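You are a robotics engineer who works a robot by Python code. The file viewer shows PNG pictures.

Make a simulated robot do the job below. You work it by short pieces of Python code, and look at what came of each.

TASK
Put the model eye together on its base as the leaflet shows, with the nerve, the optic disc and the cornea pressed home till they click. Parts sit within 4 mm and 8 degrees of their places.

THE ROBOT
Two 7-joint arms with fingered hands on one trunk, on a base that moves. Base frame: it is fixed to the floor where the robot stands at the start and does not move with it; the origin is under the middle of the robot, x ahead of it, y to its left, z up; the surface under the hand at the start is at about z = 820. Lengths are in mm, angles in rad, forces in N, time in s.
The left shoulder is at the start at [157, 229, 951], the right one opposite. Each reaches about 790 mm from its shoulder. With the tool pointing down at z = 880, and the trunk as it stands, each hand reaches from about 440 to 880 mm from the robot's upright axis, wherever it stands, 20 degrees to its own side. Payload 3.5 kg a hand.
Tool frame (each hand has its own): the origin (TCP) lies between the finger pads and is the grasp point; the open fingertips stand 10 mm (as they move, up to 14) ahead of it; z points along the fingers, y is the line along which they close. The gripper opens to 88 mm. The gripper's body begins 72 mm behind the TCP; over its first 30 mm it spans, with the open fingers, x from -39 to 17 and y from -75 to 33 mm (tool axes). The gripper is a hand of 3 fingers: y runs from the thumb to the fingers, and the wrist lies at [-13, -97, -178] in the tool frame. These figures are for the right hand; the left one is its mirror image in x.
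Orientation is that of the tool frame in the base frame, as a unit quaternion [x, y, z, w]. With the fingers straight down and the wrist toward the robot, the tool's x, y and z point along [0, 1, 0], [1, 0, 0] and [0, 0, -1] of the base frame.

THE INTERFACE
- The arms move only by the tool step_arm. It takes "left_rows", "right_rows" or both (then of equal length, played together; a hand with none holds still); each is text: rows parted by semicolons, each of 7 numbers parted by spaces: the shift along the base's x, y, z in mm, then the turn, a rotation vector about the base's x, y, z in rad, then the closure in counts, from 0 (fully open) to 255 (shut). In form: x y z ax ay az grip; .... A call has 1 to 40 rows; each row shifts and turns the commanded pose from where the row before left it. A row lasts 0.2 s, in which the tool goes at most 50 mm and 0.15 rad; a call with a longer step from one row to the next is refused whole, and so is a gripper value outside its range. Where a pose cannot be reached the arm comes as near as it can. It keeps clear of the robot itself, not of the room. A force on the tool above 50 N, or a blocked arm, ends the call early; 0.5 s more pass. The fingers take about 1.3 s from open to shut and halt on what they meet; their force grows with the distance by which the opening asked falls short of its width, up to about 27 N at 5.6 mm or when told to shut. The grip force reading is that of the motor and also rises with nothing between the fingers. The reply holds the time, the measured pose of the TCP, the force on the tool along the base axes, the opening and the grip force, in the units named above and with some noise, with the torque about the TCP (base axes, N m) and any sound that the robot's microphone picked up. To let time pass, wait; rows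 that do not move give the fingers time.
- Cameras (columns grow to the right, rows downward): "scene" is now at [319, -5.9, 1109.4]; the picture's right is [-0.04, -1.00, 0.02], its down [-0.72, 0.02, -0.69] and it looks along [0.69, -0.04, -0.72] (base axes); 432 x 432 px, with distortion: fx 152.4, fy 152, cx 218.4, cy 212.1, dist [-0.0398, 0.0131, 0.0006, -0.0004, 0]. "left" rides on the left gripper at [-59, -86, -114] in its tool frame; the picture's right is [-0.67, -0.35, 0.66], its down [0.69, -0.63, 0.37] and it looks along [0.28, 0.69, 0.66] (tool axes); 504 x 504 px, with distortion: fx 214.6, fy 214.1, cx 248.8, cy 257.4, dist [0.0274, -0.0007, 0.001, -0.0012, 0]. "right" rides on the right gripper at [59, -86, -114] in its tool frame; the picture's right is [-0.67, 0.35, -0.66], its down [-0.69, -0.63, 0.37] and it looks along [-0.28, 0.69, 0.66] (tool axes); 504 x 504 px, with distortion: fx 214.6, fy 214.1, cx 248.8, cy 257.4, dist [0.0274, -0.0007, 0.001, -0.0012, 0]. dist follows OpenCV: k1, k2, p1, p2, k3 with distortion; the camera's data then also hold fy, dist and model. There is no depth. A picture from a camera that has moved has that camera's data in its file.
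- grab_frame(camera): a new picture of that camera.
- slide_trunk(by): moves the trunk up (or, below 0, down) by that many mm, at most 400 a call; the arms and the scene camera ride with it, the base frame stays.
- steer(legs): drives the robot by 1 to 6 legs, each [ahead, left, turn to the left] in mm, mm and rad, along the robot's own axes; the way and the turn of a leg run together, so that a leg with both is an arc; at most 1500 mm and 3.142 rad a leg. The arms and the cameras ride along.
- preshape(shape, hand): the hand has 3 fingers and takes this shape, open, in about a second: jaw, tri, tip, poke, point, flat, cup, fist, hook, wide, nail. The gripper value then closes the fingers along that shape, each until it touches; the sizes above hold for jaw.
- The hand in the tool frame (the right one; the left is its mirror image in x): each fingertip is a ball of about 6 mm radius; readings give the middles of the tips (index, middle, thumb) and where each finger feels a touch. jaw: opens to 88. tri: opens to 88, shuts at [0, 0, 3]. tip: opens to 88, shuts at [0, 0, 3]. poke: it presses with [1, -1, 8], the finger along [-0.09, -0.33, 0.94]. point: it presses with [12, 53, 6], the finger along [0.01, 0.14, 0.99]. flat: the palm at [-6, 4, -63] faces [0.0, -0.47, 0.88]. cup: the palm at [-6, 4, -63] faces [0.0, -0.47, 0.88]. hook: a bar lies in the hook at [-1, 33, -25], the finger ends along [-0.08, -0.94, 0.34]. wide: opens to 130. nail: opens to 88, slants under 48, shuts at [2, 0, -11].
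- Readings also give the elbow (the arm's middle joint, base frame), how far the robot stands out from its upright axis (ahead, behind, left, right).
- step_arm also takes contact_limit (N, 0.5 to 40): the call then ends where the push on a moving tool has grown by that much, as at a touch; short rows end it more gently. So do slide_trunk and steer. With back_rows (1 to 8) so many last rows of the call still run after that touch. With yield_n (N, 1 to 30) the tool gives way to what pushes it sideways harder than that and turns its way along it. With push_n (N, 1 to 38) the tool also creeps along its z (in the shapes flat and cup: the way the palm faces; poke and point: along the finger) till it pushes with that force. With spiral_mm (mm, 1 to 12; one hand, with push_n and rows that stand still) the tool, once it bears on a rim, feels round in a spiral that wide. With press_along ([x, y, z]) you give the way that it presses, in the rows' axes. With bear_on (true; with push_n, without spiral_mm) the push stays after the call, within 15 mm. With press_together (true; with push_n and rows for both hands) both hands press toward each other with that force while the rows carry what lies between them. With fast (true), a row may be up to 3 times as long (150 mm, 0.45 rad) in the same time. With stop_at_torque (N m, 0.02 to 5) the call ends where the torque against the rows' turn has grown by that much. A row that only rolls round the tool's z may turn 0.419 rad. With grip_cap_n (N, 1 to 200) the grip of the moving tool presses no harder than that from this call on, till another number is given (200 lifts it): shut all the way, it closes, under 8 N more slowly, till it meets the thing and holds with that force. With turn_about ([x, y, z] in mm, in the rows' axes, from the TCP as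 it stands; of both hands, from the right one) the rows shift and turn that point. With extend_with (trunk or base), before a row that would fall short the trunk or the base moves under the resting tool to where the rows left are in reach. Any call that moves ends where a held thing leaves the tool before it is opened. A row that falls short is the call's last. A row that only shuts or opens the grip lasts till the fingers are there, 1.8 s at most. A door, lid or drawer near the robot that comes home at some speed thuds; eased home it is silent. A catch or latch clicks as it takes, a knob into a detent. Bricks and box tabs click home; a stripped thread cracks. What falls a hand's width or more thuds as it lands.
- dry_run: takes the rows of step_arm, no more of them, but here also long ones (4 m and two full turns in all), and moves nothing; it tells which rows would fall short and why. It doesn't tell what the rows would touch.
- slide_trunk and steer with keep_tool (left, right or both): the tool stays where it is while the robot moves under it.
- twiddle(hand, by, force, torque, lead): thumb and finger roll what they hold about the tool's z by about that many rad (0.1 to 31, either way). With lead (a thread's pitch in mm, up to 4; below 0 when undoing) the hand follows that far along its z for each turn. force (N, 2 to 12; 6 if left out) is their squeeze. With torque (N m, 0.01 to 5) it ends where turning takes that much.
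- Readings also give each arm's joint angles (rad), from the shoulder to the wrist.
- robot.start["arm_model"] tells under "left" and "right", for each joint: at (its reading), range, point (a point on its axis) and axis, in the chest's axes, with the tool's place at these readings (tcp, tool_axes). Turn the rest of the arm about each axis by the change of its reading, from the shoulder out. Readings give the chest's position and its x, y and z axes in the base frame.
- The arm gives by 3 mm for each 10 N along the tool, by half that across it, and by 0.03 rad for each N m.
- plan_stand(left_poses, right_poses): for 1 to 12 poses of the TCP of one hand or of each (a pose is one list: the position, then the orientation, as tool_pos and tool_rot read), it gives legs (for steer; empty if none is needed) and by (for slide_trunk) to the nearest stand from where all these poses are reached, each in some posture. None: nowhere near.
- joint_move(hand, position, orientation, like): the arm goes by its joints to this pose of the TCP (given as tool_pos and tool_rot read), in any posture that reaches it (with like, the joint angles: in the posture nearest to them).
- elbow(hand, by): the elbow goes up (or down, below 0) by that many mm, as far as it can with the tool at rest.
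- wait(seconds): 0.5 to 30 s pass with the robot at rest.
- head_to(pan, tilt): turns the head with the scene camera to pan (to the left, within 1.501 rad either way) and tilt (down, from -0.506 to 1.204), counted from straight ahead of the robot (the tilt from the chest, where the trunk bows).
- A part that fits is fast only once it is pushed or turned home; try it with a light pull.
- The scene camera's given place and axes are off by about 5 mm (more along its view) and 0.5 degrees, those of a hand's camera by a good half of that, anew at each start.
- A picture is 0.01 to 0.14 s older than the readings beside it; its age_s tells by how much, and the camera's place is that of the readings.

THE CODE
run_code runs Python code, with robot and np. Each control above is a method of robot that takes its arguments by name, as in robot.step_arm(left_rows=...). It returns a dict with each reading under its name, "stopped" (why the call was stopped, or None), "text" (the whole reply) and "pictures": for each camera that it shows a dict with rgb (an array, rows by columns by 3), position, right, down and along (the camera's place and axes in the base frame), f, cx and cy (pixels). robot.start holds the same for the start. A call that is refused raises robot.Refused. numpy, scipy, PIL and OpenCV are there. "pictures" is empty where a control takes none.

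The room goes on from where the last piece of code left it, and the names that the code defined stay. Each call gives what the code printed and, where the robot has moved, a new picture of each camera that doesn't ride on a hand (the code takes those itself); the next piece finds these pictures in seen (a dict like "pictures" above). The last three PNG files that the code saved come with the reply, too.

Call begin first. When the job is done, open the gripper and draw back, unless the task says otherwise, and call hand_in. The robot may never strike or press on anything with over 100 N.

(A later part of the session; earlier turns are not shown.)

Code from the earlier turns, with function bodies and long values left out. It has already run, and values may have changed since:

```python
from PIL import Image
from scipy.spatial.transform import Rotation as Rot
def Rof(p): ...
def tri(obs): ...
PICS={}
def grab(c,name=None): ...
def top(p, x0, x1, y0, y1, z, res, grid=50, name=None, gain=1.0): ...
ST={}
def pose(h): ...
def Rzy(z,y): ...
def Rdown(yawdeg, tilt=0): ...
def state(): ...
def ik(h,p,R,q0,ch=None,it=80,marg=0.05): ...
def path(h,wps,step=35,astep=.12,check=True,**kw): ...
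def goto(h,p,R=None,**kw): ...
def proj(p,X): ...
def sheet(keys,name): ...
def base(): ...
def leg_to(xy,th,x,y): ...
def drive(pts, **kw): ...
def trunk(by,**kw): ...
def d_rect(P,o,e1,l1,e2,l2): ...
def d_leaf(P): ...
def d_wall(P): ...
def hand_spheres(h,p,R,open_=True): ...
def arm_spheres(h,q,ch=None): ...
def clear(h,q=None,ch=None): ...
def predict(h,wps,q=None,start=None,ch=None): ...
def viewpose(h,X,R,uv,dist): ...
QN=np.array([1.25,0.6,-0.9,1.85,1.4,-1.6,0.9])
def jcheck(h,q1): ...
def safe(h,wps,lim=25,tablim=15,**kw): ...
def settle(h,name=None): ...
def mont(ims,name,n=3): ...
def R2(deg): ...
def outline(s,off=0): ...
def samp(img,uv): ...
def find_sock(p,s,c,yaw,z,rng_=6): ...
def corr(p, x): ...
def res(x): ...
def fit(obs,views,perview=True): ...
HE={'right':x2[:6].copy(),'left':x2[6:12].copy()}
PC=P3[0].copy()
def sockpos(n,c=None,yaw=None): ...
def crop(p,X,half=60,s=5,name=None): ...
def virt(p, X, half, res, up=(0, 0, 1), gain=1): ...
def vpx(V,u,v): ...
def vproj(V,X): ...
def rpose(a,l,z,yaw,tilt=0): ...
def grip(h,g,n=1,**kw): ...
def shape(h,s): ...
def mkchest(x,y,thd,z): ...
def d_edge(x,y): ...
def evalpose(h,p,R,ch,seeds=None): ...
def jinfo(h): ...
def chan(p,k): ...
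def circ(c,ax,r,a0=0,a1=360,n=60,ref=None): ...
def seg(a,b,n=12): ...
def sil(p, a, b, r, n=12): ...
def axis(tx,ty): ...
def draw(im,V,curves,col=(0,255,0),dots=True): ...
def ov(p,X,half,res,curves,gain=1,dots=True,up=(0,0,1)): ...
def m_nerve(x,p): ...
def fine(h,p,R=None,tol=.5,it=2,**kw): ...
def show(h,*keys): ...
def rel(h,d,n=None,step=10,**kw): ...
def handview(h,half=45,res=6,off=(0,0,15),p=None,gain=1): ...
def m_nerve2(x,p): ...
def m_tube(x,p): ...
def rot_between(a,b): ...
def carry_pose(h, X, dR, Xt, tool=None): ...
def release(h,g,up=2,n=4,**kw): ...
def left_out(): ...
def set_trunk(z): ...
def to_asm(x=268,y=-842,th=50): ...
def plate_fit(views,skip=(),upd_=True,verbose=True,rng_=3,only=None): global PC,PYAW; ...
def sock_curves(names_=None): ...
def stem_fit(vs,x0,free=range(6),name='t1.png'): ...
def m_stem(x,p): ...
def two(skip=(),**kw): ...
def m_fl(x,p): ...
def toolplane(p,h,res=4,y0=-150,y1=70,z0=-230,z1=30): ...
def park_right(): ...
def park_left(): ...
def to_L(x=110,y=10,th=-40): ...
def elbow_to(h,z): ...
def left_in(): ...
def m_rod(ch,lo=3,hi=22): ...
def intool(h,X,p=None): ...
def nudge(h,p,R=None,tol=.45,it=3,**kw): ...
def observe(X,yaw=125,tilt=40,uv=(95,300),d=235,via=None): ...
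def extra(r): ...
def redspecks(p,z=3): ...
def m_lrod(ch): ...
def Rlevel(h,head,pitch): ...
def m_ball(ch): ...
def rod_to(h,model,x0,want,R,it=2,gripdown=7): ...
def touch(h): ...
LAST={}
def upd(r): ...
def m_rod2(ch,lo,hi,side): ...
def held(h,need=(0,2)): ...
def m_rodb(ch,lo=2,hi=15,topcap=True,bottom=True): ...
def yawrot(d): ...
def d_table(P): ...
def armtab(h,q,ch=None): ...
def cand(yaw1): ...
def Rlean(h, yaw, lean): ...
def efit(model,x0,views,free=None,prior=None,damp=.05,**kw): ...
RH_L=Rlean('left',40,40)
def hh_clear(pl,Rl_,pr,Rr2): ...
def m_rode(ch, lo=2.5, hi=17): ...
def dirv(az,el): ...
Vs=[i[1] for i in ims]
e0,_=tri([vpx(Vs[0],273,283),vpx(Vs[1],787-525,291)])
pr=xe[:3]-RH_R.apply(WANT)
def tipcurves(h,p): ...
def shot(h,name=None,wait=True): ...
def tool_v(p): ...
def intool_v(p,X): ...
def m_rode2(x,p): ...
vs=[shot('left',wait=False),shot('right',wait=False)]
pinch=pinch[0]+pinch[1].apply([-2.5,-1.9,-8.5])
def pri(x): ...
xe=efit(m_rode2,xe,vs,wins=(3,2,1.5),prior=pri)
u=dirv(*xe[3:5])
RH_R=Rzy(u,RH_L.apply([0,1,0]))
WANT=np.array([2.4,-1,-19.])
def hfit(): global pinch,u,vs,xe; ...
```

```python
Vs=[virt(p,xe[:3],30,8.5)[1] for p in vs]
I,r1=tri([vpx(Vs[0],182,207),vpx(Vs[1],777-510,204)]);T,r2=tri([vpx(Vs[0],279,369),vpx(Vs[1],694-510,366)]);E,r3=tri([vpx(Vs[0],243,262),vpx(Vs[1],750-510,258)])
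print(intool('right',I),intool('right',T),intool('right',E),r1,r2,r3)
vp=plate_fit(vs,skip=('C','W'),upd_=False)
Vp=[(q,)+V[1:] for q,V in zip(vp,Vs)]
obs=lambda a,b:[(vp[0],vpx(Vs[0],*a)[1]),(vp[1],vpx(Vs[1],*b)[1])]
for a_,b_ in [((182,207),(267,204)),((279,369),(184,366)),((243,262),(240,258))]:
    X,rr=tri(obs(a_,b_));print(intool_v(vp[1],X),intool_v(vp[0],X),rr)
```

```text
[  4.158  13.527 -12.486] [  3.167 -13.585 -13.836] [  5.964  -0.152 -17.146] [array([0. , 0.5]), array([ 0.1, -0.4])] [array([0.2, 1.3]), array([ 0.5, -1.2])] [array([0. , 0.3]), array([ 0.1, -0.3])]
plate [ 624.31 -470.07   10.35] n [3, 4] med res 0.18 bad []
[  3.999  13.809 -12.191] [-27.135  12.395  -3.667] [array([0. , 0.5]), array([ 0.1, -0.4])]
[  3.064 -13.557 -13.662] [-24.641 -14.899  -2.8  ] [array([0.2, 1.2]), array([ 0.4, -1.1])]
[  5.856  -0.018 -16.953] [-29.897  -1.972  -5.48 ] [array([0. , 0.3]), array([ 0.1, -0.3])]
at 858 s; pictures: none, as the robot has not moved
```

```python
rel('right',RH_R.apply([1.7,0,1.8]),n=3);state()
grip('right',255,n=3,grip_cap_n=3);state();touch('right');touch('left')
vs=[shot('left',wait=False),shot('right',wait=False)]
mont([virt(p,xe[:3],30,8.5,gain=1.3)[0] for p in vs],'t1.png',2)
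```

```text
open 2.9 gf 3.3 F [1.2, 0.0, 0.5] tips [[3.1, 5.4, -10.4], [-7.9, -3.5, -45.0], [2.3, -9.5, -11.7]] touch [[2.8, 1.5, -9.6], None, [2.3, -5.4, -11.0]]
   open 1.1 gf 5.1 F [-0.9, -0.9, 1.0] tips [[-4.4, 5.2, -9.8], [7.1, -2.0, -48.1], [-3.2, -9.9, -11.0]] touch [[-0.9, 1.1, -7.0], None, [-2.5, -4.2, -9.2]]
at 861 s; pictures: scene, t1.png
```

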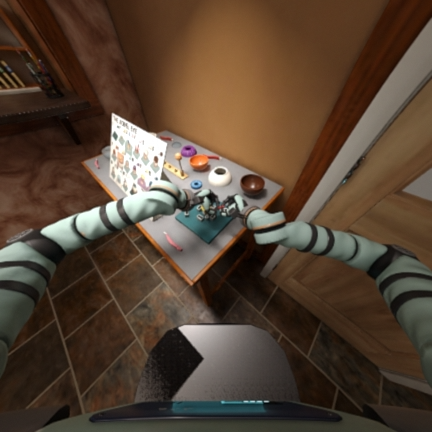

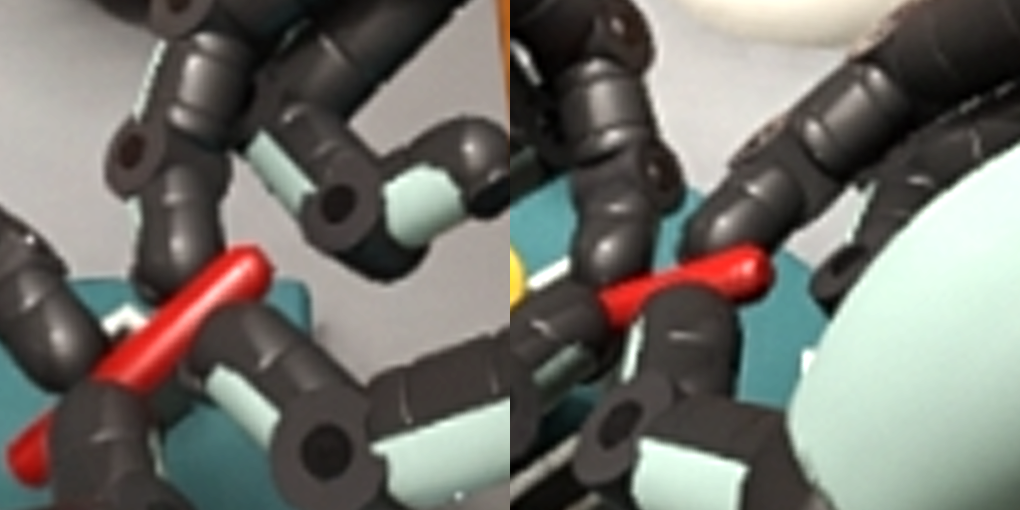

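```python
grip('right',255,n=2,grip_cap_n=6);touch('right')
release('left',195,up=0,n=5);held('right')
rel('left',RH_L.apply([6,0,-25]),step=5);held('right')
sp=sockpos('red');RR_=Rdown(140,0)
w=[(np.array([520,-500,1030.]),Rdown(20,30))]
safe('left',[(pose('left')[0]+RH_L.apply([20,0,-50]),RH_L)]+w,step=25)
safe('right',[(np.array([620,-520,945.]),Rlean('right',90,15)),(np.r_[sp[:2],915]-RR_.apply([2.5,-2,0]),RR_)],step=15,astep=.08);held('right');jinfo('right')
def observeL(X,yaw=10,tilt=40,uv=(405,300),d=235,via=None,lim=25):
    RO=Rdown(yaw,tilt);po=viewpose('left',X,RO,uv,d)
    print('hands',hh_clear(po,RO,*pose('right')))
    safe('left',([(via,RO)] if via is not None else [])+[(po,RO)],lim=lim);jinfo('left')
observeL([sp[0],sp[1],868],yaw=15,tilt=35,d=250)
vs=two(skip=('C','blue'))
ims=[virt(p,[sp[0],sp[1],890],50,5.2,gain=1.2) for p in vs];Vs=[i[1] for i in ims];mont([draw(i[0],i[1],sock_curves()) for i in ims],'t1.png',2)
```

```text
open 2.9 gf 3.0 F [-0.1, 0.5, 0.5] tips [[3.1, 5.4, -10.4], [-7.9, -3.5, -45.0], [2.3, -9.5, -11.7]] touch [[2.0, 2.0, -10.3], None, [1.0, -5.1, -11.4]]
   open 1.8 gf 5.6 F [0.3, -0.3, 0.4] tips [[3.7, 5.2, -11.1], [-7.1, -2.3, -48.1], [2.1, -10.8, -10.7]] touch [[2.8, 1.1, -11.3], None, [1.9, -6.1, -10.6]]
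   open 1.8 gf 5.7 F [-0.6, 1.0, -0.1] tips [[4.1, 5.7, -10.1], [-6.4, -2.4, -48.8], [2.3, -10.4, -11.9]] touch [[2.8, 1.1, -10.0], None, [3.0, -5.5, -11.1]]
   open 2.1 gf 2.8 F [0.9, 0.4, 0.8] tips [[2.6, 4.8, -9.7], [-7.6, -3.1, -45.1], [2.3, -10.4, -11.9]] touch [[0.9, 0.9, -9.9], None, [1.5, -6.5, -10.4]]
right pos [610.0, -487.7, 914.5] q [1.511, 0.592, -1.145, 1.393, 2.091, -1.232, -0.232] elb [768.2, -818.6, 1088.8] {'leaf': 108, 'wall': 148, 'tab': 110, 'counter': 891}
hands (33, 2, 4)
left pos [538.0, -436.6, 986.9] q [0.768, 1.136, -0.555, 2.264, 0.801, -0.86, 1.002] elb [79.4, -434.5, 1018.2] {'leaf': 76, 'wall': 411, 'tab': 141, 'counter': 753}
plate [ 623.42 -469.61   10.38] n [6, 7] med res 0.11 bad []
at 879 s; pictures: scene, t1.png
```

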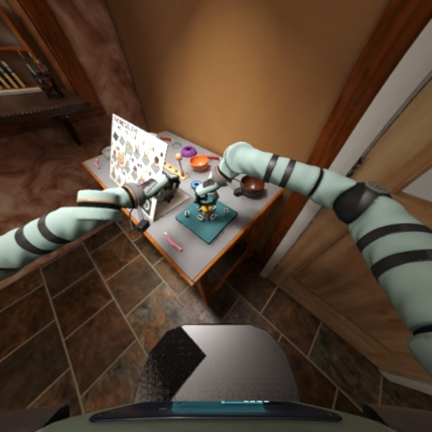

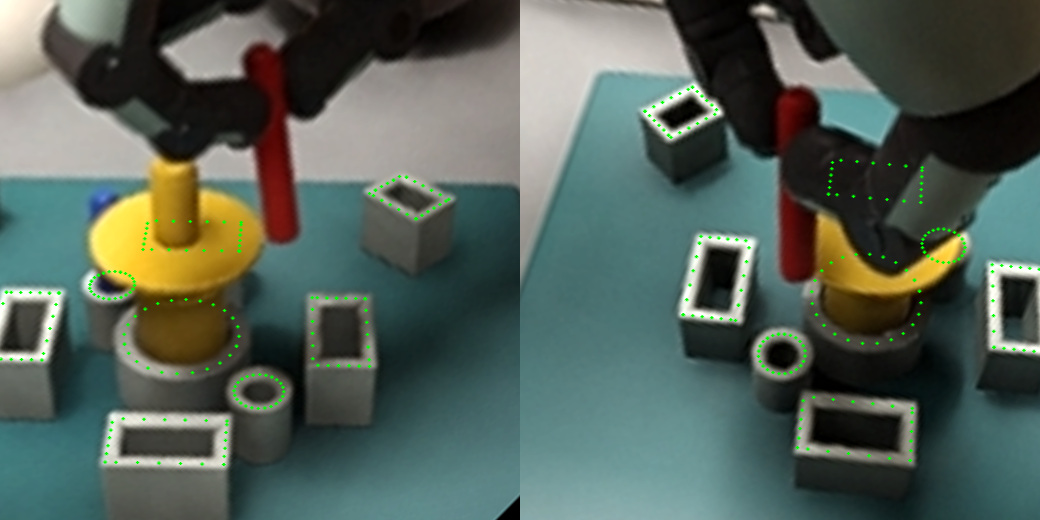

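```python
tb,_=tri([vpx(Vs[0],282,230),vpx(Vs[1],797-520,267)]);tt,_2=tri([vpx(Vs[0],262,58),vpx(Vs[1],798-520,103)]);d=tt-tb;print(tb,_,tt,_2,np.linalg.norm(d))
xr=efit(m_rodb('red'),np.r_[tb-[0,0,2.2],np.degrees(np.arctan(d[:2]/d[2])),40.8],vs,free=range(5),gmin=3,wins=(2.5,1.5))
sp=sockpos('red')
def servo_to(h,X,dR,Xt,vs,**kw):
    pv=[p for p in vs if p['cam']==h][0];p1,R1=carry_pose(h,X,dR,Xt,tool_v(pv));pa,Ra=tool_v(pv);p0,R0=pose(h)
    return goto(h,p0+(p1-pa),(R1*Ra.inv())*R0,**kw)
servo_to('right',xr[:3],rot_between(axis(*xr[3:5]),axis(-1,-1.5)),[sp[0],sp[1],866],vs,step=6,astep=.04,contact_limit=2.5)
vs=two(skip=('C','blue'),verbose=False);touch('right')
xr=efit(m_rodb('red'),[sp[0],sp[1],866,-1,-1.5,40.8],vs,free=range(5),gmin=3,wins=(4,2.5,1.5));print(xr[:3]-sockpos('red'))
mont([ov(p,xr[:3]+[0,0,10],30,8,m_rodb('red')(xr,p)+sock_curves(['red']),gain=1.5) for p in vs],'t1.png',2)
```

```text
[ 613.545 -493.96   894.175] [array([0.2, 0. ]), array([0.2, 0. ])] [ 611.994 -490.282  931.432] [array([0.2, 0. ]), array([0.2, 0. ])] 37.47048266125195
fit [ 613.14 -494.26  892.39   -1.85    5.7    40.8 ] n 79 med 0.19 sd [0.12 0.12 0.15 0.38 0.33]
   open 2.1 gf 3.5 F [0.0, 0.4, -0.7] tips [[2.6, 4.8, -9.7], [-7.6, -3.1, -45.1], [2.3, -10.4, -11.9]] touch [[1.4, 0.8, -10.6], None, [0.8, -4.8, -11.6]]
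fit [ 609.69 -490.02  866.32   -1.21   -1.59   40.8 ] n 86 med 0.19 sd [0.13 0.11 0.13 0.33 0.3 ]
[ 0.029  0.238 10.852]
at 881 s; pictures: scene, t1.png
```

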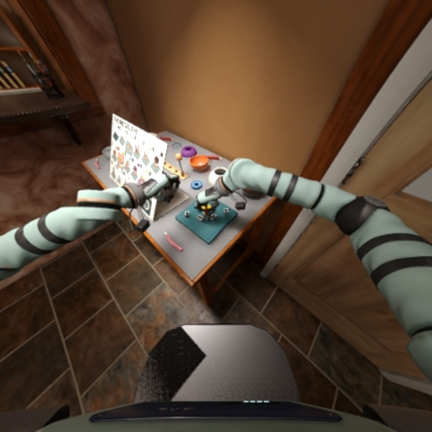

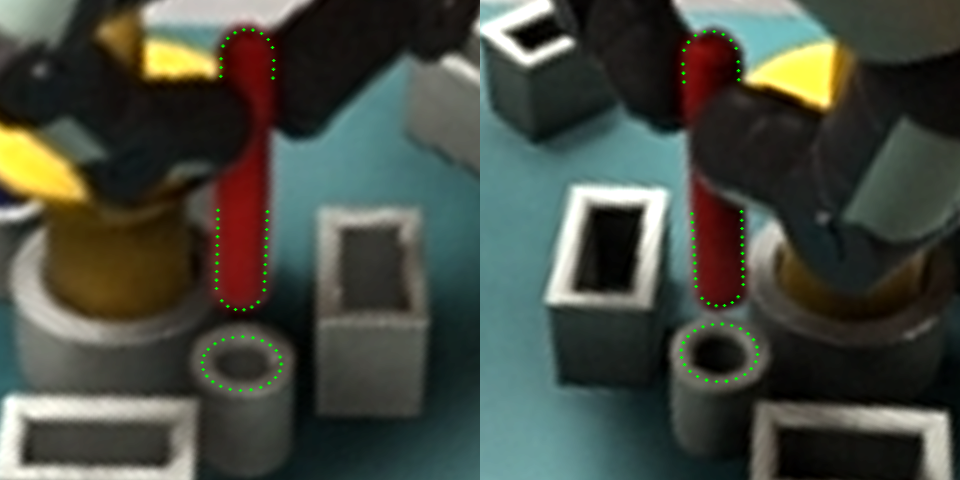

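```python
rel('right',[0,-.2,-7.5],step=3,contact_limit=2.5)
vs=two(skip=('C','blue','red'),verbose=False)
xr=efit(m_rodb('red'),xr+[0,0,-7.5,0,0,0],vs,free=range(5),gmin=3,wins=(3,2,1.5));e_=sockpos('red')-xr[:3];print(-e_)
rel('right',np.r_[.8*e_[:2],-1.5],n=2,contact_limit=2)
r=rel('right',[0,0,-6],step=1,contact_limit=2);touch('right')
vs=two(skip=('C','blue','red'),verbose=False)
xr=efit(m_rodb('red',8,18,bottom=False),xr+[0,0,-7.5,0,0,0],vs,free=range(5),gmin=3,wins=(3,2,1.5));print(xr[:3]-sockpos('red'))
mont([ov(p,sockpos('red')+[0,0,14],30,8,sock_curves(['red']),gain=1.8) for p in vs],'t1.png',2)
```

```text
fit [ 609.37 -488.89  859.21   -1.62   -1.92   40.8 ] n 83 med 0.23 sd [0.15 0.13 0.15 0.36 0.35]
[0.299 1.029 3.737]
   open 2.1 gf 3.3 F [-0.2, -1.0, 0.3] tips [[2.6, 4.8, -9.7], [-7.6, -3.1, -45.1], [2.3, -10.4, -11.9]] touch [[2.3, 1.2, -9.2], None, [1.0, -4.7, -10.8]]
fit [ 609.07 -490.2   851.46   -1.73   -3.69   40.8 ] n 69 med 0.22 sd [0.19 0.2  0.22 0.41 0.54]
[-0.059  0.053 -4.01 ]
at 885 s; pictures: scene, t1.png
```

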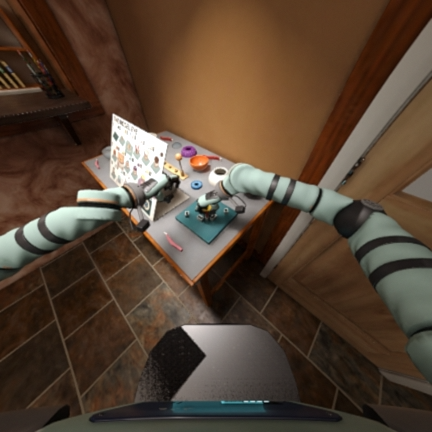

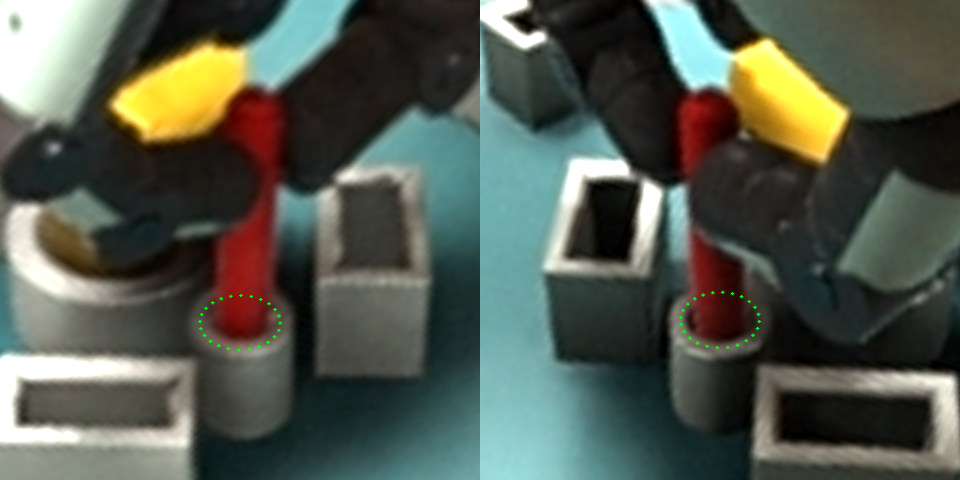

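```python
r=rel('right',[0.2,0.4,-7.5],step=1,contact_limit=2);touch('right');print(ST['right_tool_pos'])
release('right',220,up=0,n=3)
rel('right',[0,0,45],step=4,contact_limit=3)
vs=two(skip=('C',));sp=sockpos('red')
xr2=efit(m_rodb('red',18,34,bottom=False),[sp[0],sp[1],839.5,0,0,40.8],vs,free=range(5),gmin=3,wins=(4,2,1.5));print(xr2[:3]-sp)
mont([ov(p,np.r_[PC[:2],868],45,5.5,m_rodb('red',18,34,bottom=False)(xr2,p),gain=1.3) for p in vs],'t1.png',2)
```

```text
open 2.1 gf 3.5 F [-0.2, -0.3, 0.2] tips [[2.6, 4.8, -9.7], [-7.6, -3.1, -45.1], [2.2, -10.6, -12.6]] touch [[2.2, 0.5, -11.4], None, [1.0, -5.3, -10.0]]
[606.9, -487.3, 866.6]
plate [ 624.15 -469.14   10.4 ] n [6, 6] med res 0.1 bad []
fit [ 609.71 -490.    839.79    0.58   -0.26   40.8 ] n 74 med 0.21 sd [0.43 0.38 0.22 0.77 0.68]
[ -0.302  -0.365 -15.679]
at 892 s; pictures: scene, t1.png
```

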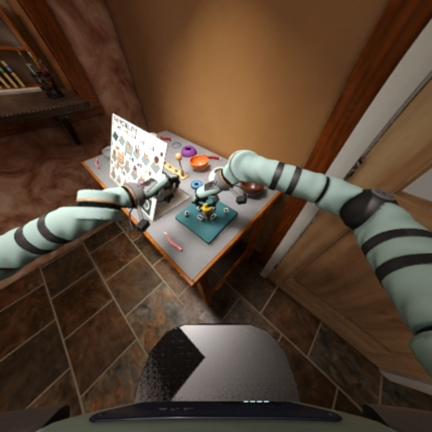

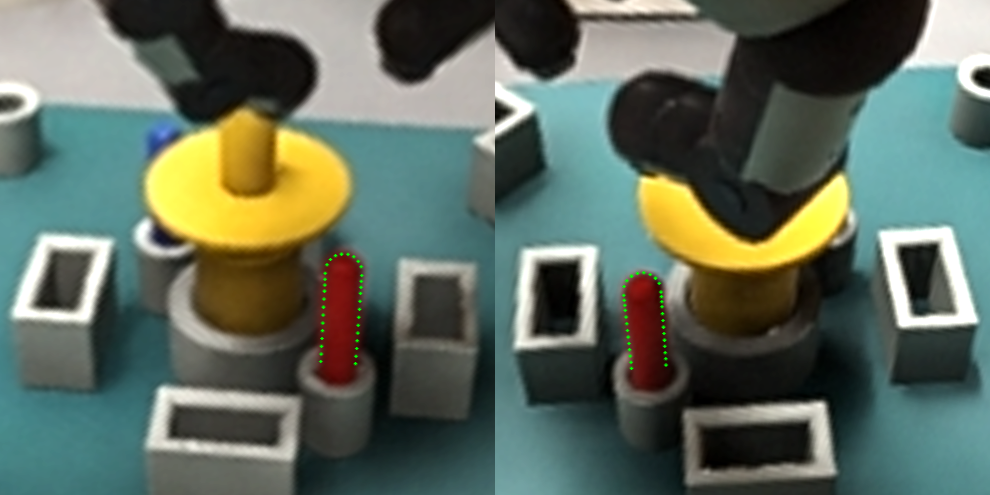

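```python
safe('right',[([680,-560,1050],Rdown(120,10))]);park_right();safe('left',[([480,-520,1100],Rdown(15,20))]);park_left()
i1=top(PICS['f8'],780,870,190,330,838,5,grid=10,gain=1.4);i2=top(PICS['l4'],630,770,90,180,838,5,grid=10)
i2=np.ascontiguousarray(np.rot90(i2))
i3=virt(PICS['rk1'],[700,130,830],70,5)[0][125:575];i4=virt(PICS['f7'],[830,258,830],70,5,gain=1.4)[0][125:575]
mont([i1,i2,i3,i4],'t1.png',2)
```

```text
at 899 s; pictures: scene, t1.png
```

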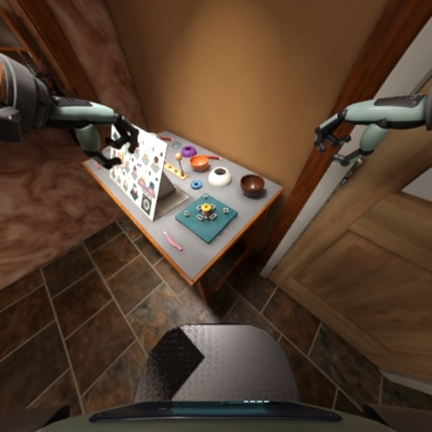

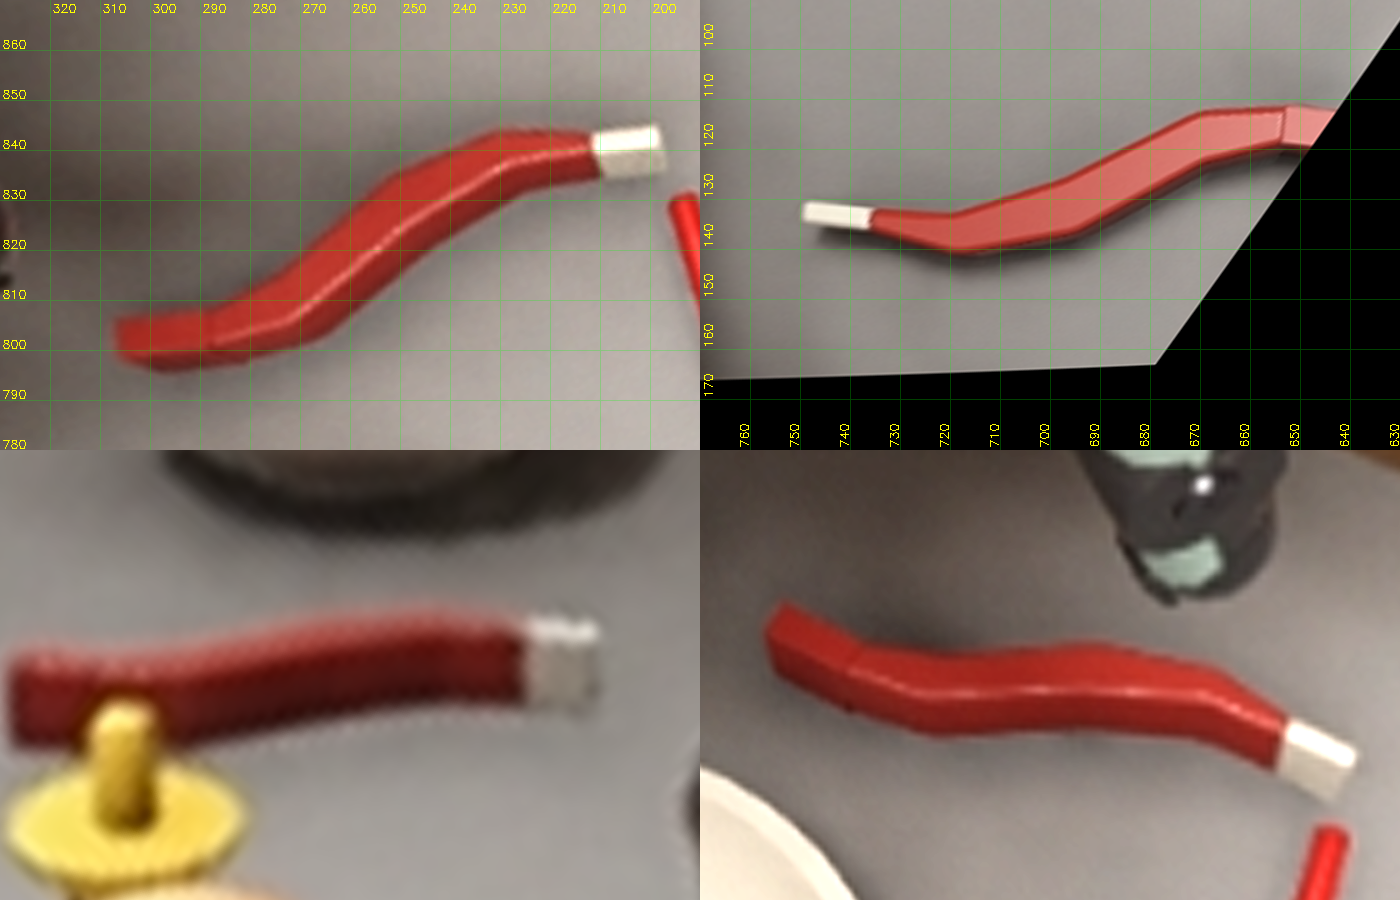

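```python
ims=[np.ascontiguousarray(np.rot90(top(PICS[k],625,765,95,155,838,9,grid=0))) for k in ('l5','f6')]
mont(ims,'t1.png',1)
```

```text
at 899 s; pictures: t1.png
```

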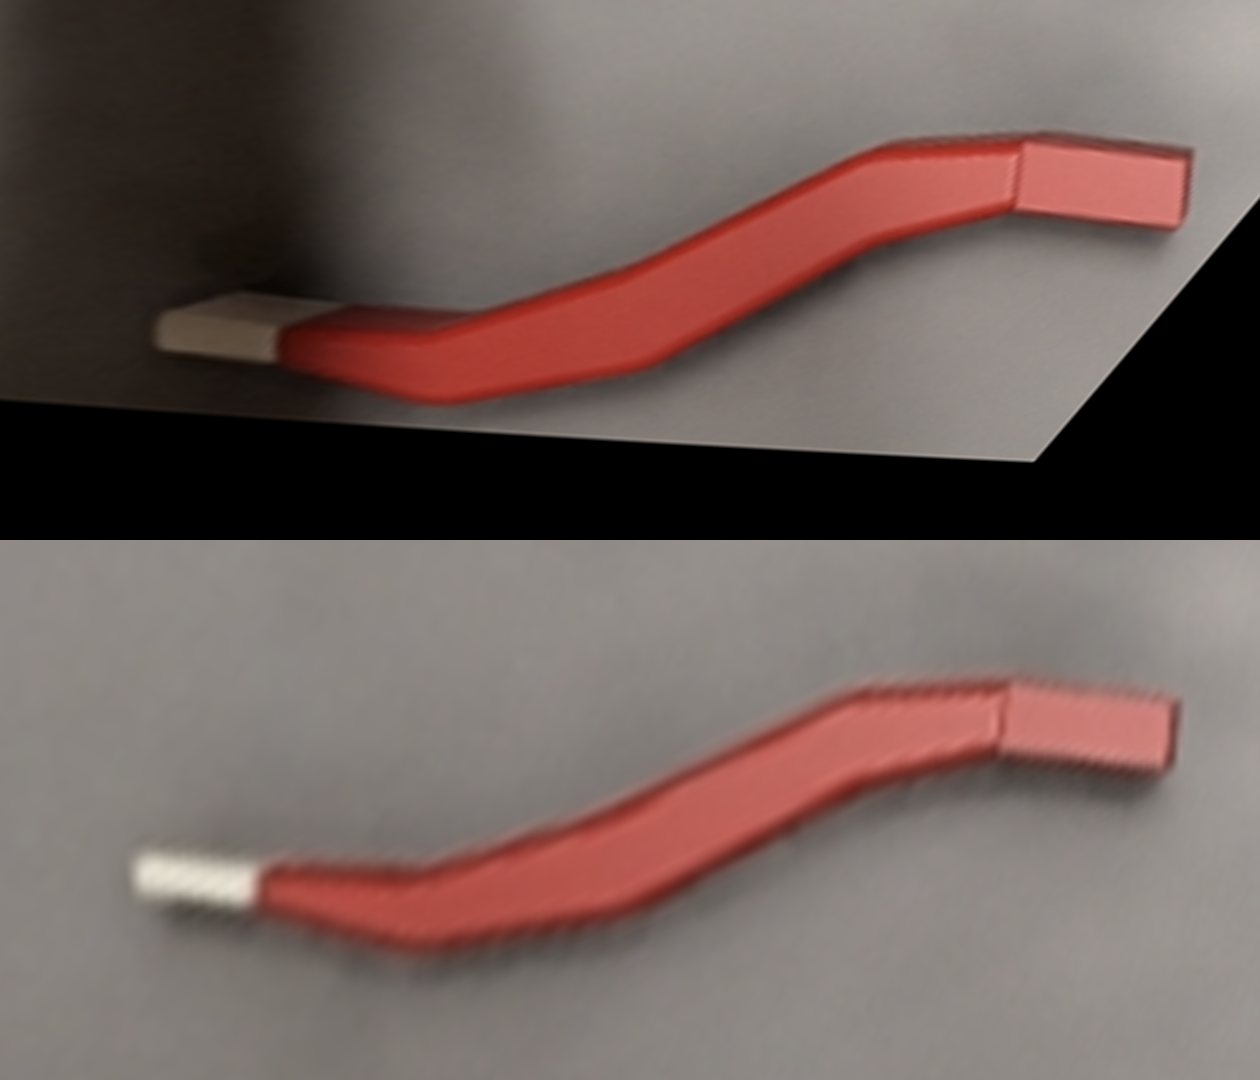

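```python
# profile stations: (a_in,r_in),(a_out,r_out)
RECT=dict(inn=np.array([(0,-3.9),(19,-3.9),(35.5,-1.6),(61.2,15.1),(81.1,23.7),(99.1,25.6),(113,25.6)]),out=np.array([(0,3.9),(19,3.9),(33.5,9.1),(57.8,25.7),(80.7,32.8),(99.1,29.7),(113,29.7)]),w=18.)
def prism_curves(P,o,Rm,p,dens=2.5,segs=None,ends=(0,1),mask=None):
    # local axes: x=r, y=t, z=a ; returns silhouette edges with the body on the left
    poly=np.r_[P['out'],P['inn'][::-1]];n=len(poly);ns=len(P['out'])-1;w=P['w']/2
    c=Rm.T@(p['position']-o)
    V=lambda i,s:np.array([poly[i%n][1],s*w,poly[i%n][0]])
    def nrm(i):
        d=V(i+1,0)-V(i,0);v=np.array([d[2],0,-d[0]]);return v/np.linalg.norm(v)
    fr=[nrm(i)@(c-V(i,0))>0 for i in range(n)] if mask is None else mask[0]
    cap={1:c[1]>w,-1:c[1]<-w} if mask is None else mask[1]
    L=[]
    def segid(i): return i if i<ns else ('tip' if i==ns else ('foot' if i==n-1 else n-2-i))
    def add(A,B,sid):
        if segs is not None and sid not in segs: return
        m=max(3,int(np.linalg.norm(B-A)/dens));pts=np.linspace(A+(B-A)*.1,B-(B-A)*.1,m)@Rm.T+o
        L.append((pts,'red',1) if sid not in('tip',ns-1) else (pts,'lum',0))
    for i in range(n):
        for s in (1,-1):
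            if fr[i]!=cap[s]:
                A,B=V(i,s),V(i+1,s)
                if (s==1)==bool(cap[s]): A,B=B,A
                add(A,B,segid(i))
        if fr[i]!=fr[i-1] and i in (0,n-1,ns,ns+1):
            A,B=V(i,-1),V(i,1)
            if fr[i]: A,B=B,A
            add(B,A,'foot' if i in(0,n-1) else 'tip')
    return L,(fr,cap)
def m_prism(P,o0,R0,segs=None):
    # x: shift(3) of the foot, rotation vector in degrees(3)
    masks={}
    def m(x,p):
        Rm=Rot.from_rotvec(np.radians(x[3:6])).as_matrix()@R0
        L,mk=prism_curves(P,o0+x[:3],Rm,p,segs=segs(p) if callable(segs) else segs,mask=masks.get(id(p)));masks[id(p)]=mk;return L
    return m
def fit_prism(P,o,Rm,views,free=range(6),segs=None,wins=(4,2.5,1.5),rounds=2,**kw):
    for k in range(rounds):
        x=efit(m_prism(P,np.array(o,float),Rm,segs),np.zeros(6),views,free=free,wins=wins if k==0 else (2,1.5),verbose=(k==rounds-1) and kw.get('verbose',True),gmin=kw.get('gmin',3),prior=kw.get('prior'))
        o=o+x[:3];Rm=Rot.from_rotvec(np.radians(x[3:])).as_matrix()@Rm
    return o,Rm
def Rlying(ahead): a=np.r_[R2(ahead)@[1,0],0];t=np.array([0,0,1.]);return np.c_[np.cross(t,a),t,a]
def pov(P,o,Rm,p,half=70,res=4,gain=1.2,ctr=None): return ov(p,o+Rm@np.array([12,0,56]) if ctr is None else ctr,half,res,prism_curves(P,o,Rm,p)[0],gain=gain)
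o2,Rm2=fit_prism(RECT,np.array([634.5,116.8,829]),Rlying(-6.2),[PICS['f6']],free=[0,1,5]);print(o2,Rm2[:,2])
o3,Rm3=fit_prism(RECT,np.array([802.5,307,829]),Rlying(-83),[PICS['f7'],PICS['f8']],free=[0,1,5]);print(o3,Rm3[:,2])
mont([pov(RECT,o2,Rm2,PICS['f6']),pov(RECT,o3,Rm3,PICS['f7'])],'t1.png',2)
```

```text
fit [ 0.  0.  0.  0.  0. -0.] n 123 med 0.17 sd [0.15 0.09 0.09]
[635.333 116.631 829.   ] [ 0.995 -0.104  0.   ]
fit [ 0.19  0.27  0.    0.    0.   -0.49] n 211 med 0.69 sd [0.15 0.17 0.17]
[803.084 307.264 829.   ] [ 0.121 -0.993  0.   ]
at 899 s; pictures: t1.png
```

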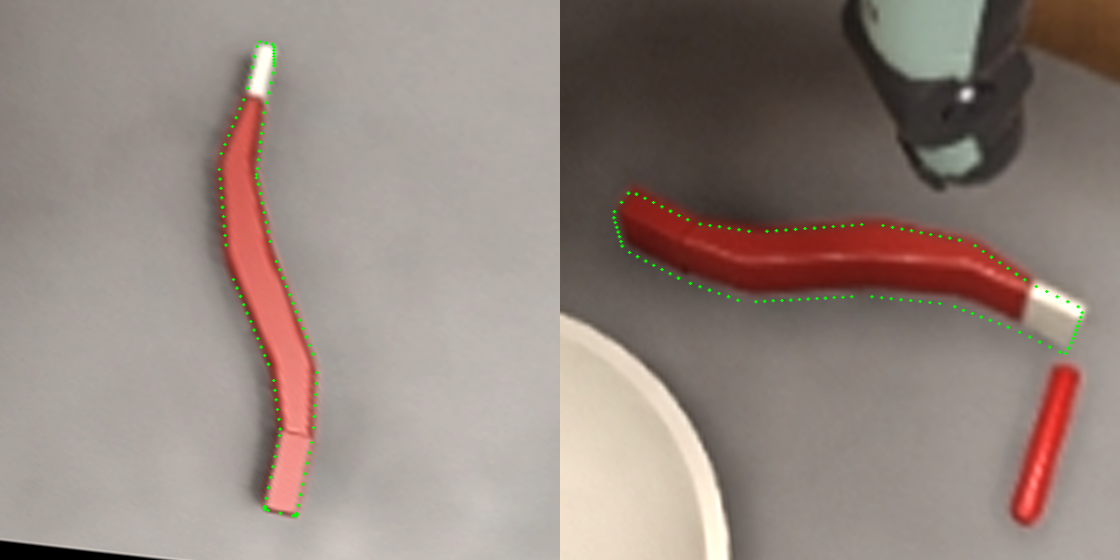

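```python
def elbow_range(h,p,R,ch,n=10):
    out=[]
    for q0 in [QN,[.5,1.4,-.6,1.5,2.2,-.9,-.5],[1.5,1.8,-1.7,1.7,2.5,-.7,-.7],[.9,1.0,-1,1.6,1.5,-1,.6],[1.8,1.0,-1.5,1.8,1.9,-1.2,1.2],[.3,1.0,-.3,2,1.5,-1.4,1.0]]:
        q,e,pts=ik(h,np.array(p,float),R,q0,ch,it=30,marg=.1)
        if e<3e-3 and q[5]<0.2:
            c=clear(h,q,ch); out.append((min(c['leaf'],c['wall'],c['counter']),int(pts[3][2])))
    return (len(out),min(out)[0],max(out)[0]) if out else None
T={'M1 tendon':([515,175,832],-73),'M2 tendon':([743.6,133,832],-96),'M3 tendon':([843,205,832],7),'M1 belly':([475,150,832],-50),'M2 belly':([690,126,832],-70),'M3 belly':([822,262,832],35)}
for st in [(110,10,-40),(110,10,-55),(110,-60,-40),(120,-60,-15),(60,-120,-25),(130,-150,-10),(110,70,-55)]:
    for z in (1120,1185):
        ch=mkchest(*st,z);print(st,z,[elbow_range('left',p,Rdown(y),ch) for p,y in T.values()])
```

```text
(110, 10, -40) 1120 [None, (6, 26, 56), (6, 9, 19), None, (5, -15, 99), (6, 0, 38)]
(110, 10, -40) 1185 [(4, -39, 40), (6, 40, 82), (6, 19, 19), None, (6, -24, 99), (6, 10, 38)]
(110, 10, -55) 1120 [None, (3, 31, 58), (4, 19, 19), None, (5, -15, 99), (5, 15, 38)]
(110, 10, -55) 1185 [(3, -47, 40), (3, 41, 97), (4, 19, 19), None, (3, -2, 98), (5, 29, 38)]
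(110, -60, -40) 1120 [(2, -40, -31), (4, 72, 76), (6, 19, 19), None, (5, 14, 99), (6, 38, 38)]
(110, -60, -40) 1185 [(2, -9, -9), (6, 83, 102), (6, 19, 19), None, (5, 15, 99), (6, 38, 38)]
(120, -60, -15) 1120 [(6, -27, 32), (6, 56, 97), (6, 19, 19), None, (6, -15, 58), (6, 31, 38)]
(120, -60, -15) 1185 [(6, -38, 40), (6, 99, 104), (6, 19, 19), (6, -45, 31), (6, 6, 85), (6, 38, 38)]
(60, -120, -25) 1120 [(6, -18, 40), (6, 63, 80), (6, 19, 19), (6, -36, 43), (6, 55, 97), (6, 38, 38)]
(60, -120, -25) 1185 [(5, -17, 40), None, (6, 19, 19), (4, -16, 43), (6, 77, 99), (6, 38, 38)]
(130, -150, -10) 1120 [(6, -3, 40), (6, 78, 102), (6, 19, 19), (5, -29, 43), (6, 41, 93), (6, 38, 38)]
(130, -150, -10) 1185 [(6, -6, 40), (6, 37, 45), (6, 19, 19), (6, -23, 44), (6, 66, 99), (6, 38, 38)]
(110, 70, -55) 1120 [None, (2, 7, 42), (5, -5, 19), None, (4, -43, 99), (5, -7, 38)]
(110, 70, -55) 1185 [(4, -49, 40), (6, 5, 93), (6, 2, 19), None, (3, -30, 99), (5, -10, 38)]
at 899 s; pictures: none, as the robot has not moved
```

```python
def fix_base(x,y,th):
    xy,t=base()
    if abs(np.degrees(t)-th)>2.5: drive([('t',th)])
    if np.hypot(*(base()[0]-[x,y]))>12: drive([('m',x,y)])
def to_L(x=120,y=-60,th=-15):
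    set_trunk(1185)
    drive([('m',60,-860),('t',th),('m',x-55,y-30)]);fix_base(x,y,th)
to_L();upd(robot.head_to(pan=.6,tilt=.6))
shape('left','tip');grip('left',205)
safe('left',[([620,130,1220],Rdown(-40,5))]);safe('left',[([710,150,1060],Rdown(-65,0))]);jinfo('left')
Rp=Rdown(-96,0);safe('left',[([743.6,133,890],Rp)]);jinfo('left')
a=shot('left');o2,Rm2=fit_prism(RECT,o2,Rm2,[a],free=[0,1,5]);print(o2,Rm2[:,2])
Image.fromarray(pov(RECT,o2,Rm2,a,res=5)).save('t1.png')
```

```text
chest [303.7, -918.9, 1187.1] pitch 5.7 [-262.0, 193.0] None
base [67.6, -83.5, -0.265] stopped None out [469.0, 255.0, 550.0, 578.0]
base [120.5, -62.9, -0.271] stopped None out [472.0, 265.0, 554.0, 575.0]
left pos [710.1, 149.6, 1059.9] q [1.021, 1.491, -0.77, 1.585, 2.337, -1.304, -0.223] elb [433.6, 384.6, 1212.7] {'leaf': 136, 'wall': 186, 'tab': 255, 'counter': 93}
left pos [744.3, 134.0, 890.1] q [0.979, 1.028, -0.815, 0.99, 2.426, -1.576, -0.967] elb [487.0, 303.6, 1110.0] {'leaf': 153, 'wall': 106, 'tab': 86, 'counter': 78}
fit [-0.  0.  0.  0.  0. -0.] n 109 med 0.36 sd [0.14 0.16 0.14]
[634.945 116.265 829.   ] [ 0.994 -0.11   0.   ]
at 921 s; pictures: scene, t1.png
```

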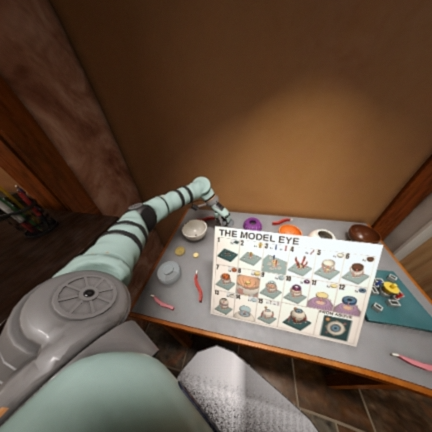

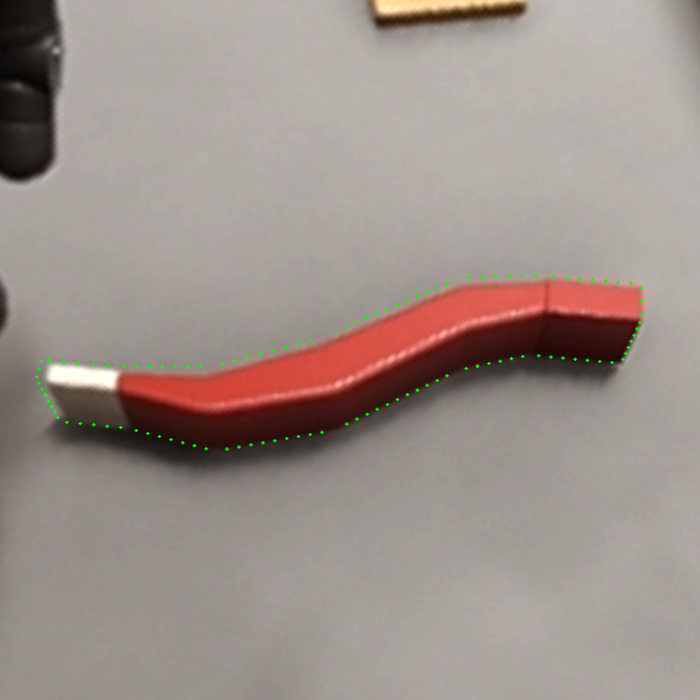

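```python
for w_ in (18,17,16,15):
    P=dict(RECT,w=w_);print(w_,end=' ');oo,RR=fit_prism(P,np.r_[o2[:2],820+w_/2],Rm2,[a],free=[0,1,5])
```

```text
18 fit [-0.  0.  0.  0.  0. -0.] n 109 med 0.36 sd [0.14 0.16 0.14]
17 fit [-0.  0.  0.  0.  0. -0.] n 113 med 0.32 sd [0.17 0.12 0.12]
16 fit [ 0.01 -0.    0.    0.    0.    0.  ] n 113 med 0.3 sd [0.15 0.16 0.12]
15 fit [ 0.  0.  0.  0.  0. -0.] n 113 med 0.14 sd [0.17 0.16 0.13]
at 921 s; pictures: none, as the robot has not moved
```

```python
RECT['w']=16.
o2,Rm2=fit_prism(RECT,np.r_[o2[:2],828],Rm2,[a],free=[0,1,5])
X=o2+Rm2@[27.65,0,106.5];print(X);Rp=Rzy([0,0,-1],-Rm2[:,0])
fine('left',[X[0],X[1],850],Rp);a=shot('left');o2,Rm2=fit_prism(RECT,o2,Rm2,[a],free=[0,1,5]);X=o2+Rm2@[27.65,0,106.5];print(intool('left',X))
goto('left',np.r_[X[:2],831.5]-Rp.apply([0,-1,0]),Rp,step=3,contact_limit=2.5);state();show('left')
grip('left',255,n=3,grip_cap_n=3);touch('left');i1=handview('left',70,3.5,off=(-40,0,20))
rel('left',[0,0,15],step=3);state();touch('left');i2=handview('left',70,3.5,off=(-40,0,20))
mont([i1,i2],'t1.png',2)
```

```text
fit [ 0.01 -0.    0.    0.    0.    0.  ] n 113 med 0.3 sd [0.15 0.16 0.12]
[742.982 132.12  828.   ]
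fit [0.03 0.   0.   0.   0.   0.  ] n 109 med 0.32 sd [0.14 0.15 0.13]
[ 1.697 -1.907 22.104]
left pos [743.7, 132.7, 832.0] F [0.3, 0.3, 0.5] T [0.0, 0.02, 0.0] open 20.0 gf 0.0 tips [[0.3, 14.1, 2.8], [7.4, -2.6, -38.7], [0.2, -16.1, 2.2]]
   open 1.4 gf 2.4 F [-0.5, 0.4, 0.5] tips [[-0.5, 6.0, 3.9], [7.4, -3.2, -44.3], [0.0, -7.8, 1.3]] touch [[-1.2, 2.2, 4.0], None, [0.1, -2.8, 2.1]]
   open 1.3 gf 2.7 F [0.6, 0.0, -0.4] tips [[-0.5, 6.0, 3.9], [7.4, -3.2, -44.3], [0.0, -7.8, 1.3]] touch [[-0.5, 2.0, 2.9], None, [-0.5, -3.3, 2.4]]
at 932 s; pictures: scene, t1.png
```

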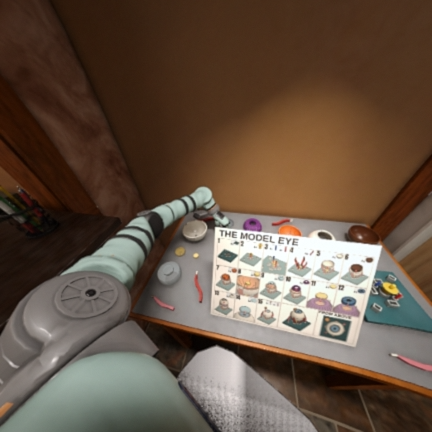

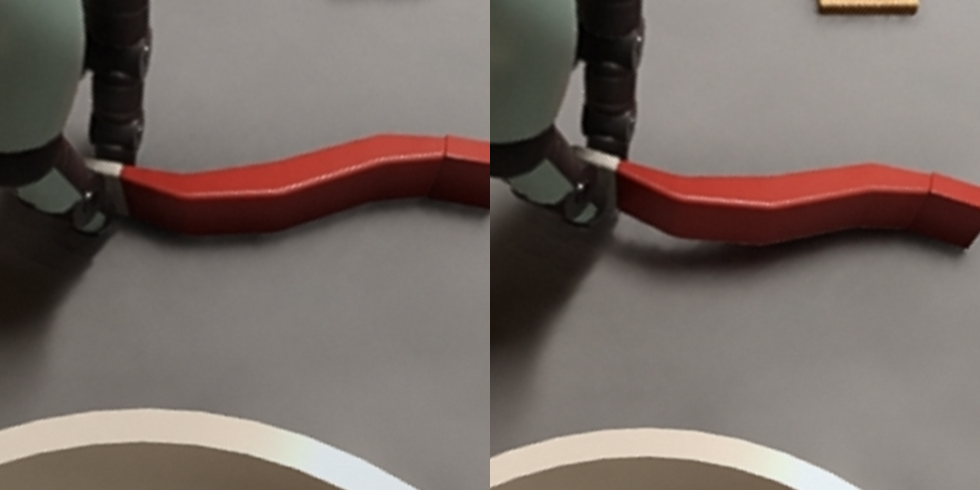

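```python
p0,R0=pose('left');ad=Rm2[:,2];Lp=106.5
th0=np.degrees(np.arcsin(15/Lp));piv=p0-ad*Lp*np.cos(np.radians(th0))-[0,0,15]
def arc(t): return piv+ad*(Lp*np.cos(np.radians(t))-8*np.sin(np.radians(t)))+np.array([0,0,Lp*np.sin(np.radians(t))+8*(np.cos(np.radians(t))-1)])
w=[(arc(t),R0) for t in (20,30,40,50)];print(predict('left',w+[(arc(t),R0) for t in (65,80,88)])[0])
path('left',w,step=5);state();touch('left');i1=handview('left',70,3.5,off=(-30,0,40))
path('left',[(arc(t),R0) for t in (60,70,80)],step=5);state();touch('left');i2=handview('left',70,3.5,off=(-10,0,50));jinfo('left')
mont([i1,i2],'t1.png',2)
```

```text
{'leaf': 78, 'wall': 112, 'tab': 59, 'counter': 30, 'err': 0.0}
   open 1.1 gf 3.2 F [0.4, -0.3, -0.6] tips [[-0.5, 6.0, 3.9], [7.4, -3.2, -44.3], [0.0, -7.8, 1.3]] touch [[-0.8, 2.3, 3.0], None, [-0.5, -3.3, 3.4]]
   open 1.1 gf 3.2 F [0.1, -0.7, 0.3] tips [[-0.5, 6.0, 3.9], [7.4, -3.2, -44.3], [0.0, -7.8, 1.3]] touch [[-0.8, 1.9, 3.0], None, [-1.4, -3.0, 3.8]]
left pos [649.0, 144.8, 929.6] q [0.738, 1.358, -0.74, 1.599, 2.431, -1.361, -0.826] elb [423.9, 386.6, 1149.9] {'leaf': 89, 'wall': 199, 'tab': 123, 'counter': 33}
at 940 s; pictures: scene, t1.png
```

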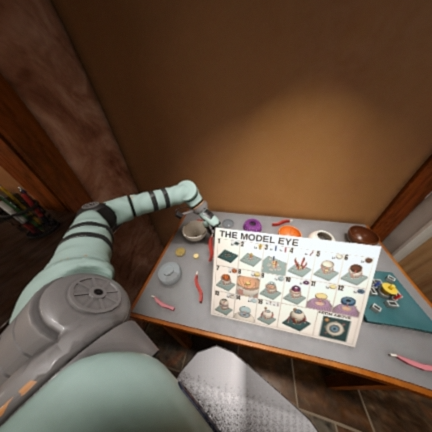

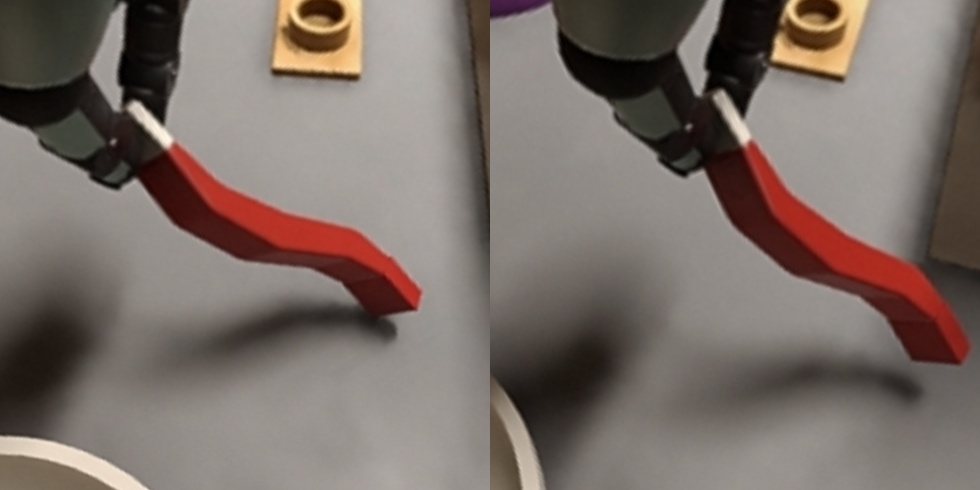

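```python
def hang_fit(h,P,pin_local,ang0,views=None,ysign=-1,pin_tool=None,verbose=True,R0=None):
    # muscle pinched at pin_local; ang: angle of the foot direction from tool z, about tool y
    views=views or [shot(h)];pv=[p for p in views if p['cam']==h][0];pp,RR=tool_v(pv)
    if pin_tool is None:
        t=LAST.get(h+'_touch');pin_tool=(np.array(t[0])+np.array(t[2]))/2
    pw=pp+RR.apply(pin_tool);best=None
    for ang in (np.atleast_1d(ang0) if R0 is None else [0]):
        if R0 is None:
            a_=-RR.apply([np.sin(np.radians(ang)),0,np.cos(np.radians(ang))]);r_=ysign*RR.apply([0,1,0]);Rm=np.c_[r_,np.cross(a_,r_),a_]
        else: Rm=R0
        o=pw-Rm@pin_local
        for k in range(3):
            oo,Rk=o.copy(),Rm.copy()
            def pri(x):
                R_=Rot.from_rotvec(np.radians(x[3:6])).as_matrix()@Rk;d=R_.T@(pw-oo-x[:3])-pin_local;return d*[.8,.3,.3]
            x=efit(m_prism(P,oo,Rk),np.zeros(6),views,wins=[(12,8,5),(4,2.5),(2,1.5)][k],gmin=3,prior=pri,verbose=False,damp=.02)
            o=oo+x[:3];Rm=Rot.from_rotvec(np.radians(x[3:])).as_matrix()@Rk
        sc=prism_score(P,o,Rm,views)
        if best is None or sc>best[0]: best=(sc,o,Rm)
    sc,o,Rm=best;fd=RR.inv().apply(-Rm[:,2])
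    if verbose: print('score',round(sc,1),'foot dir in tool: about y %.1f, toward y %.1f'%(np.degrees(np.arctan2(fd[0],fd[2])),np.degrees(np.arcsin(fd[1]))),'pinch local',Rm.T@(pw-o),'foot',o)
    return o,Rm,views
def prism_score(P,o,Rm,views):
    s=[]
    for p in views:
        for pts,k,sg in prism_curves(P,o,Rm,p)[0]:
            if sg==0: continue
            uv=proj(p,pts);t=np.gradient(uv,axis=0);t/=np.linalg.norm(t,axis=1)[:,None]+1e-9;n=np.c_[t[:,1],-t[:,0]]
            s+=list(np.nan_to_num(samp(chan(p,k),uv+n)-samp(chan(p,k),uv-n)))
    return float(np.mean(s))
PINR=np.array([27.65,0,106.5])
state();o,Rm,vs=hang_fit('left',RECT,PINR,[-25,-35,-45]);i1=pov(RECT,o,Rm,vs[0],res=3.5)
p0,R0=pose('left');pw=p0+R0.apply([0,0,3])
R1=R0*Rot.from_euler('y',-25,degrees=True);p1=pw+[45,5,10]-R1.apply([0,0,3]);print(R1.apply([0,0,1]),predict('left',[(p1,R1)])[0])
goto('left',p1,R1,astep=.04);state();touch('left');jinfo('left')
o,Rm,vs=hang_fit('left',RECT,PINR,[0,-10,-20,-30]);mont([i1,pov(RECT,o,Rm,vs[0],res=3.5)],'t1.png',2)
```

```text
score 39.1 foot dir in tool: about y -41.4, toward y -6.0 pinch local [ 28.367  -2.02  107.036] foot [572.473 136.489 844.916]
[-0.418  0.047 -0.907] {'leaf': 104, 'wall': 78, 'tab': 124, 'counter': 45, 'err': 0.001}
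   open 1.1 gf 2.7 F [-0.1, -0.2, -0.6] tips [[-0.5, 6.0, 3.9], [7.4, -3.2, -44.3], [0.0, -7.8, 1.3]] touch [[0.1, 2.1, 2.8], None, [-0.9, -2.7, 3.0]]
left pos [695.7, 149.2, 938.3] q [1.131, 0.993, -0.953, 0.785, 2.859, -2.152, -0.517] elb [510.0, 281.3, 1133.2] {'leaf': 134, 'wall': 80, 'tab': 129, 'counter': 111}
score 42.8 foot dir in tool: about y -20.5, toward y -6.3 pinch local [ 28.039  -1.51  107.442] foot [612.501 143.366 860.822]
at 945 s; pictures: scene, t1.png
```

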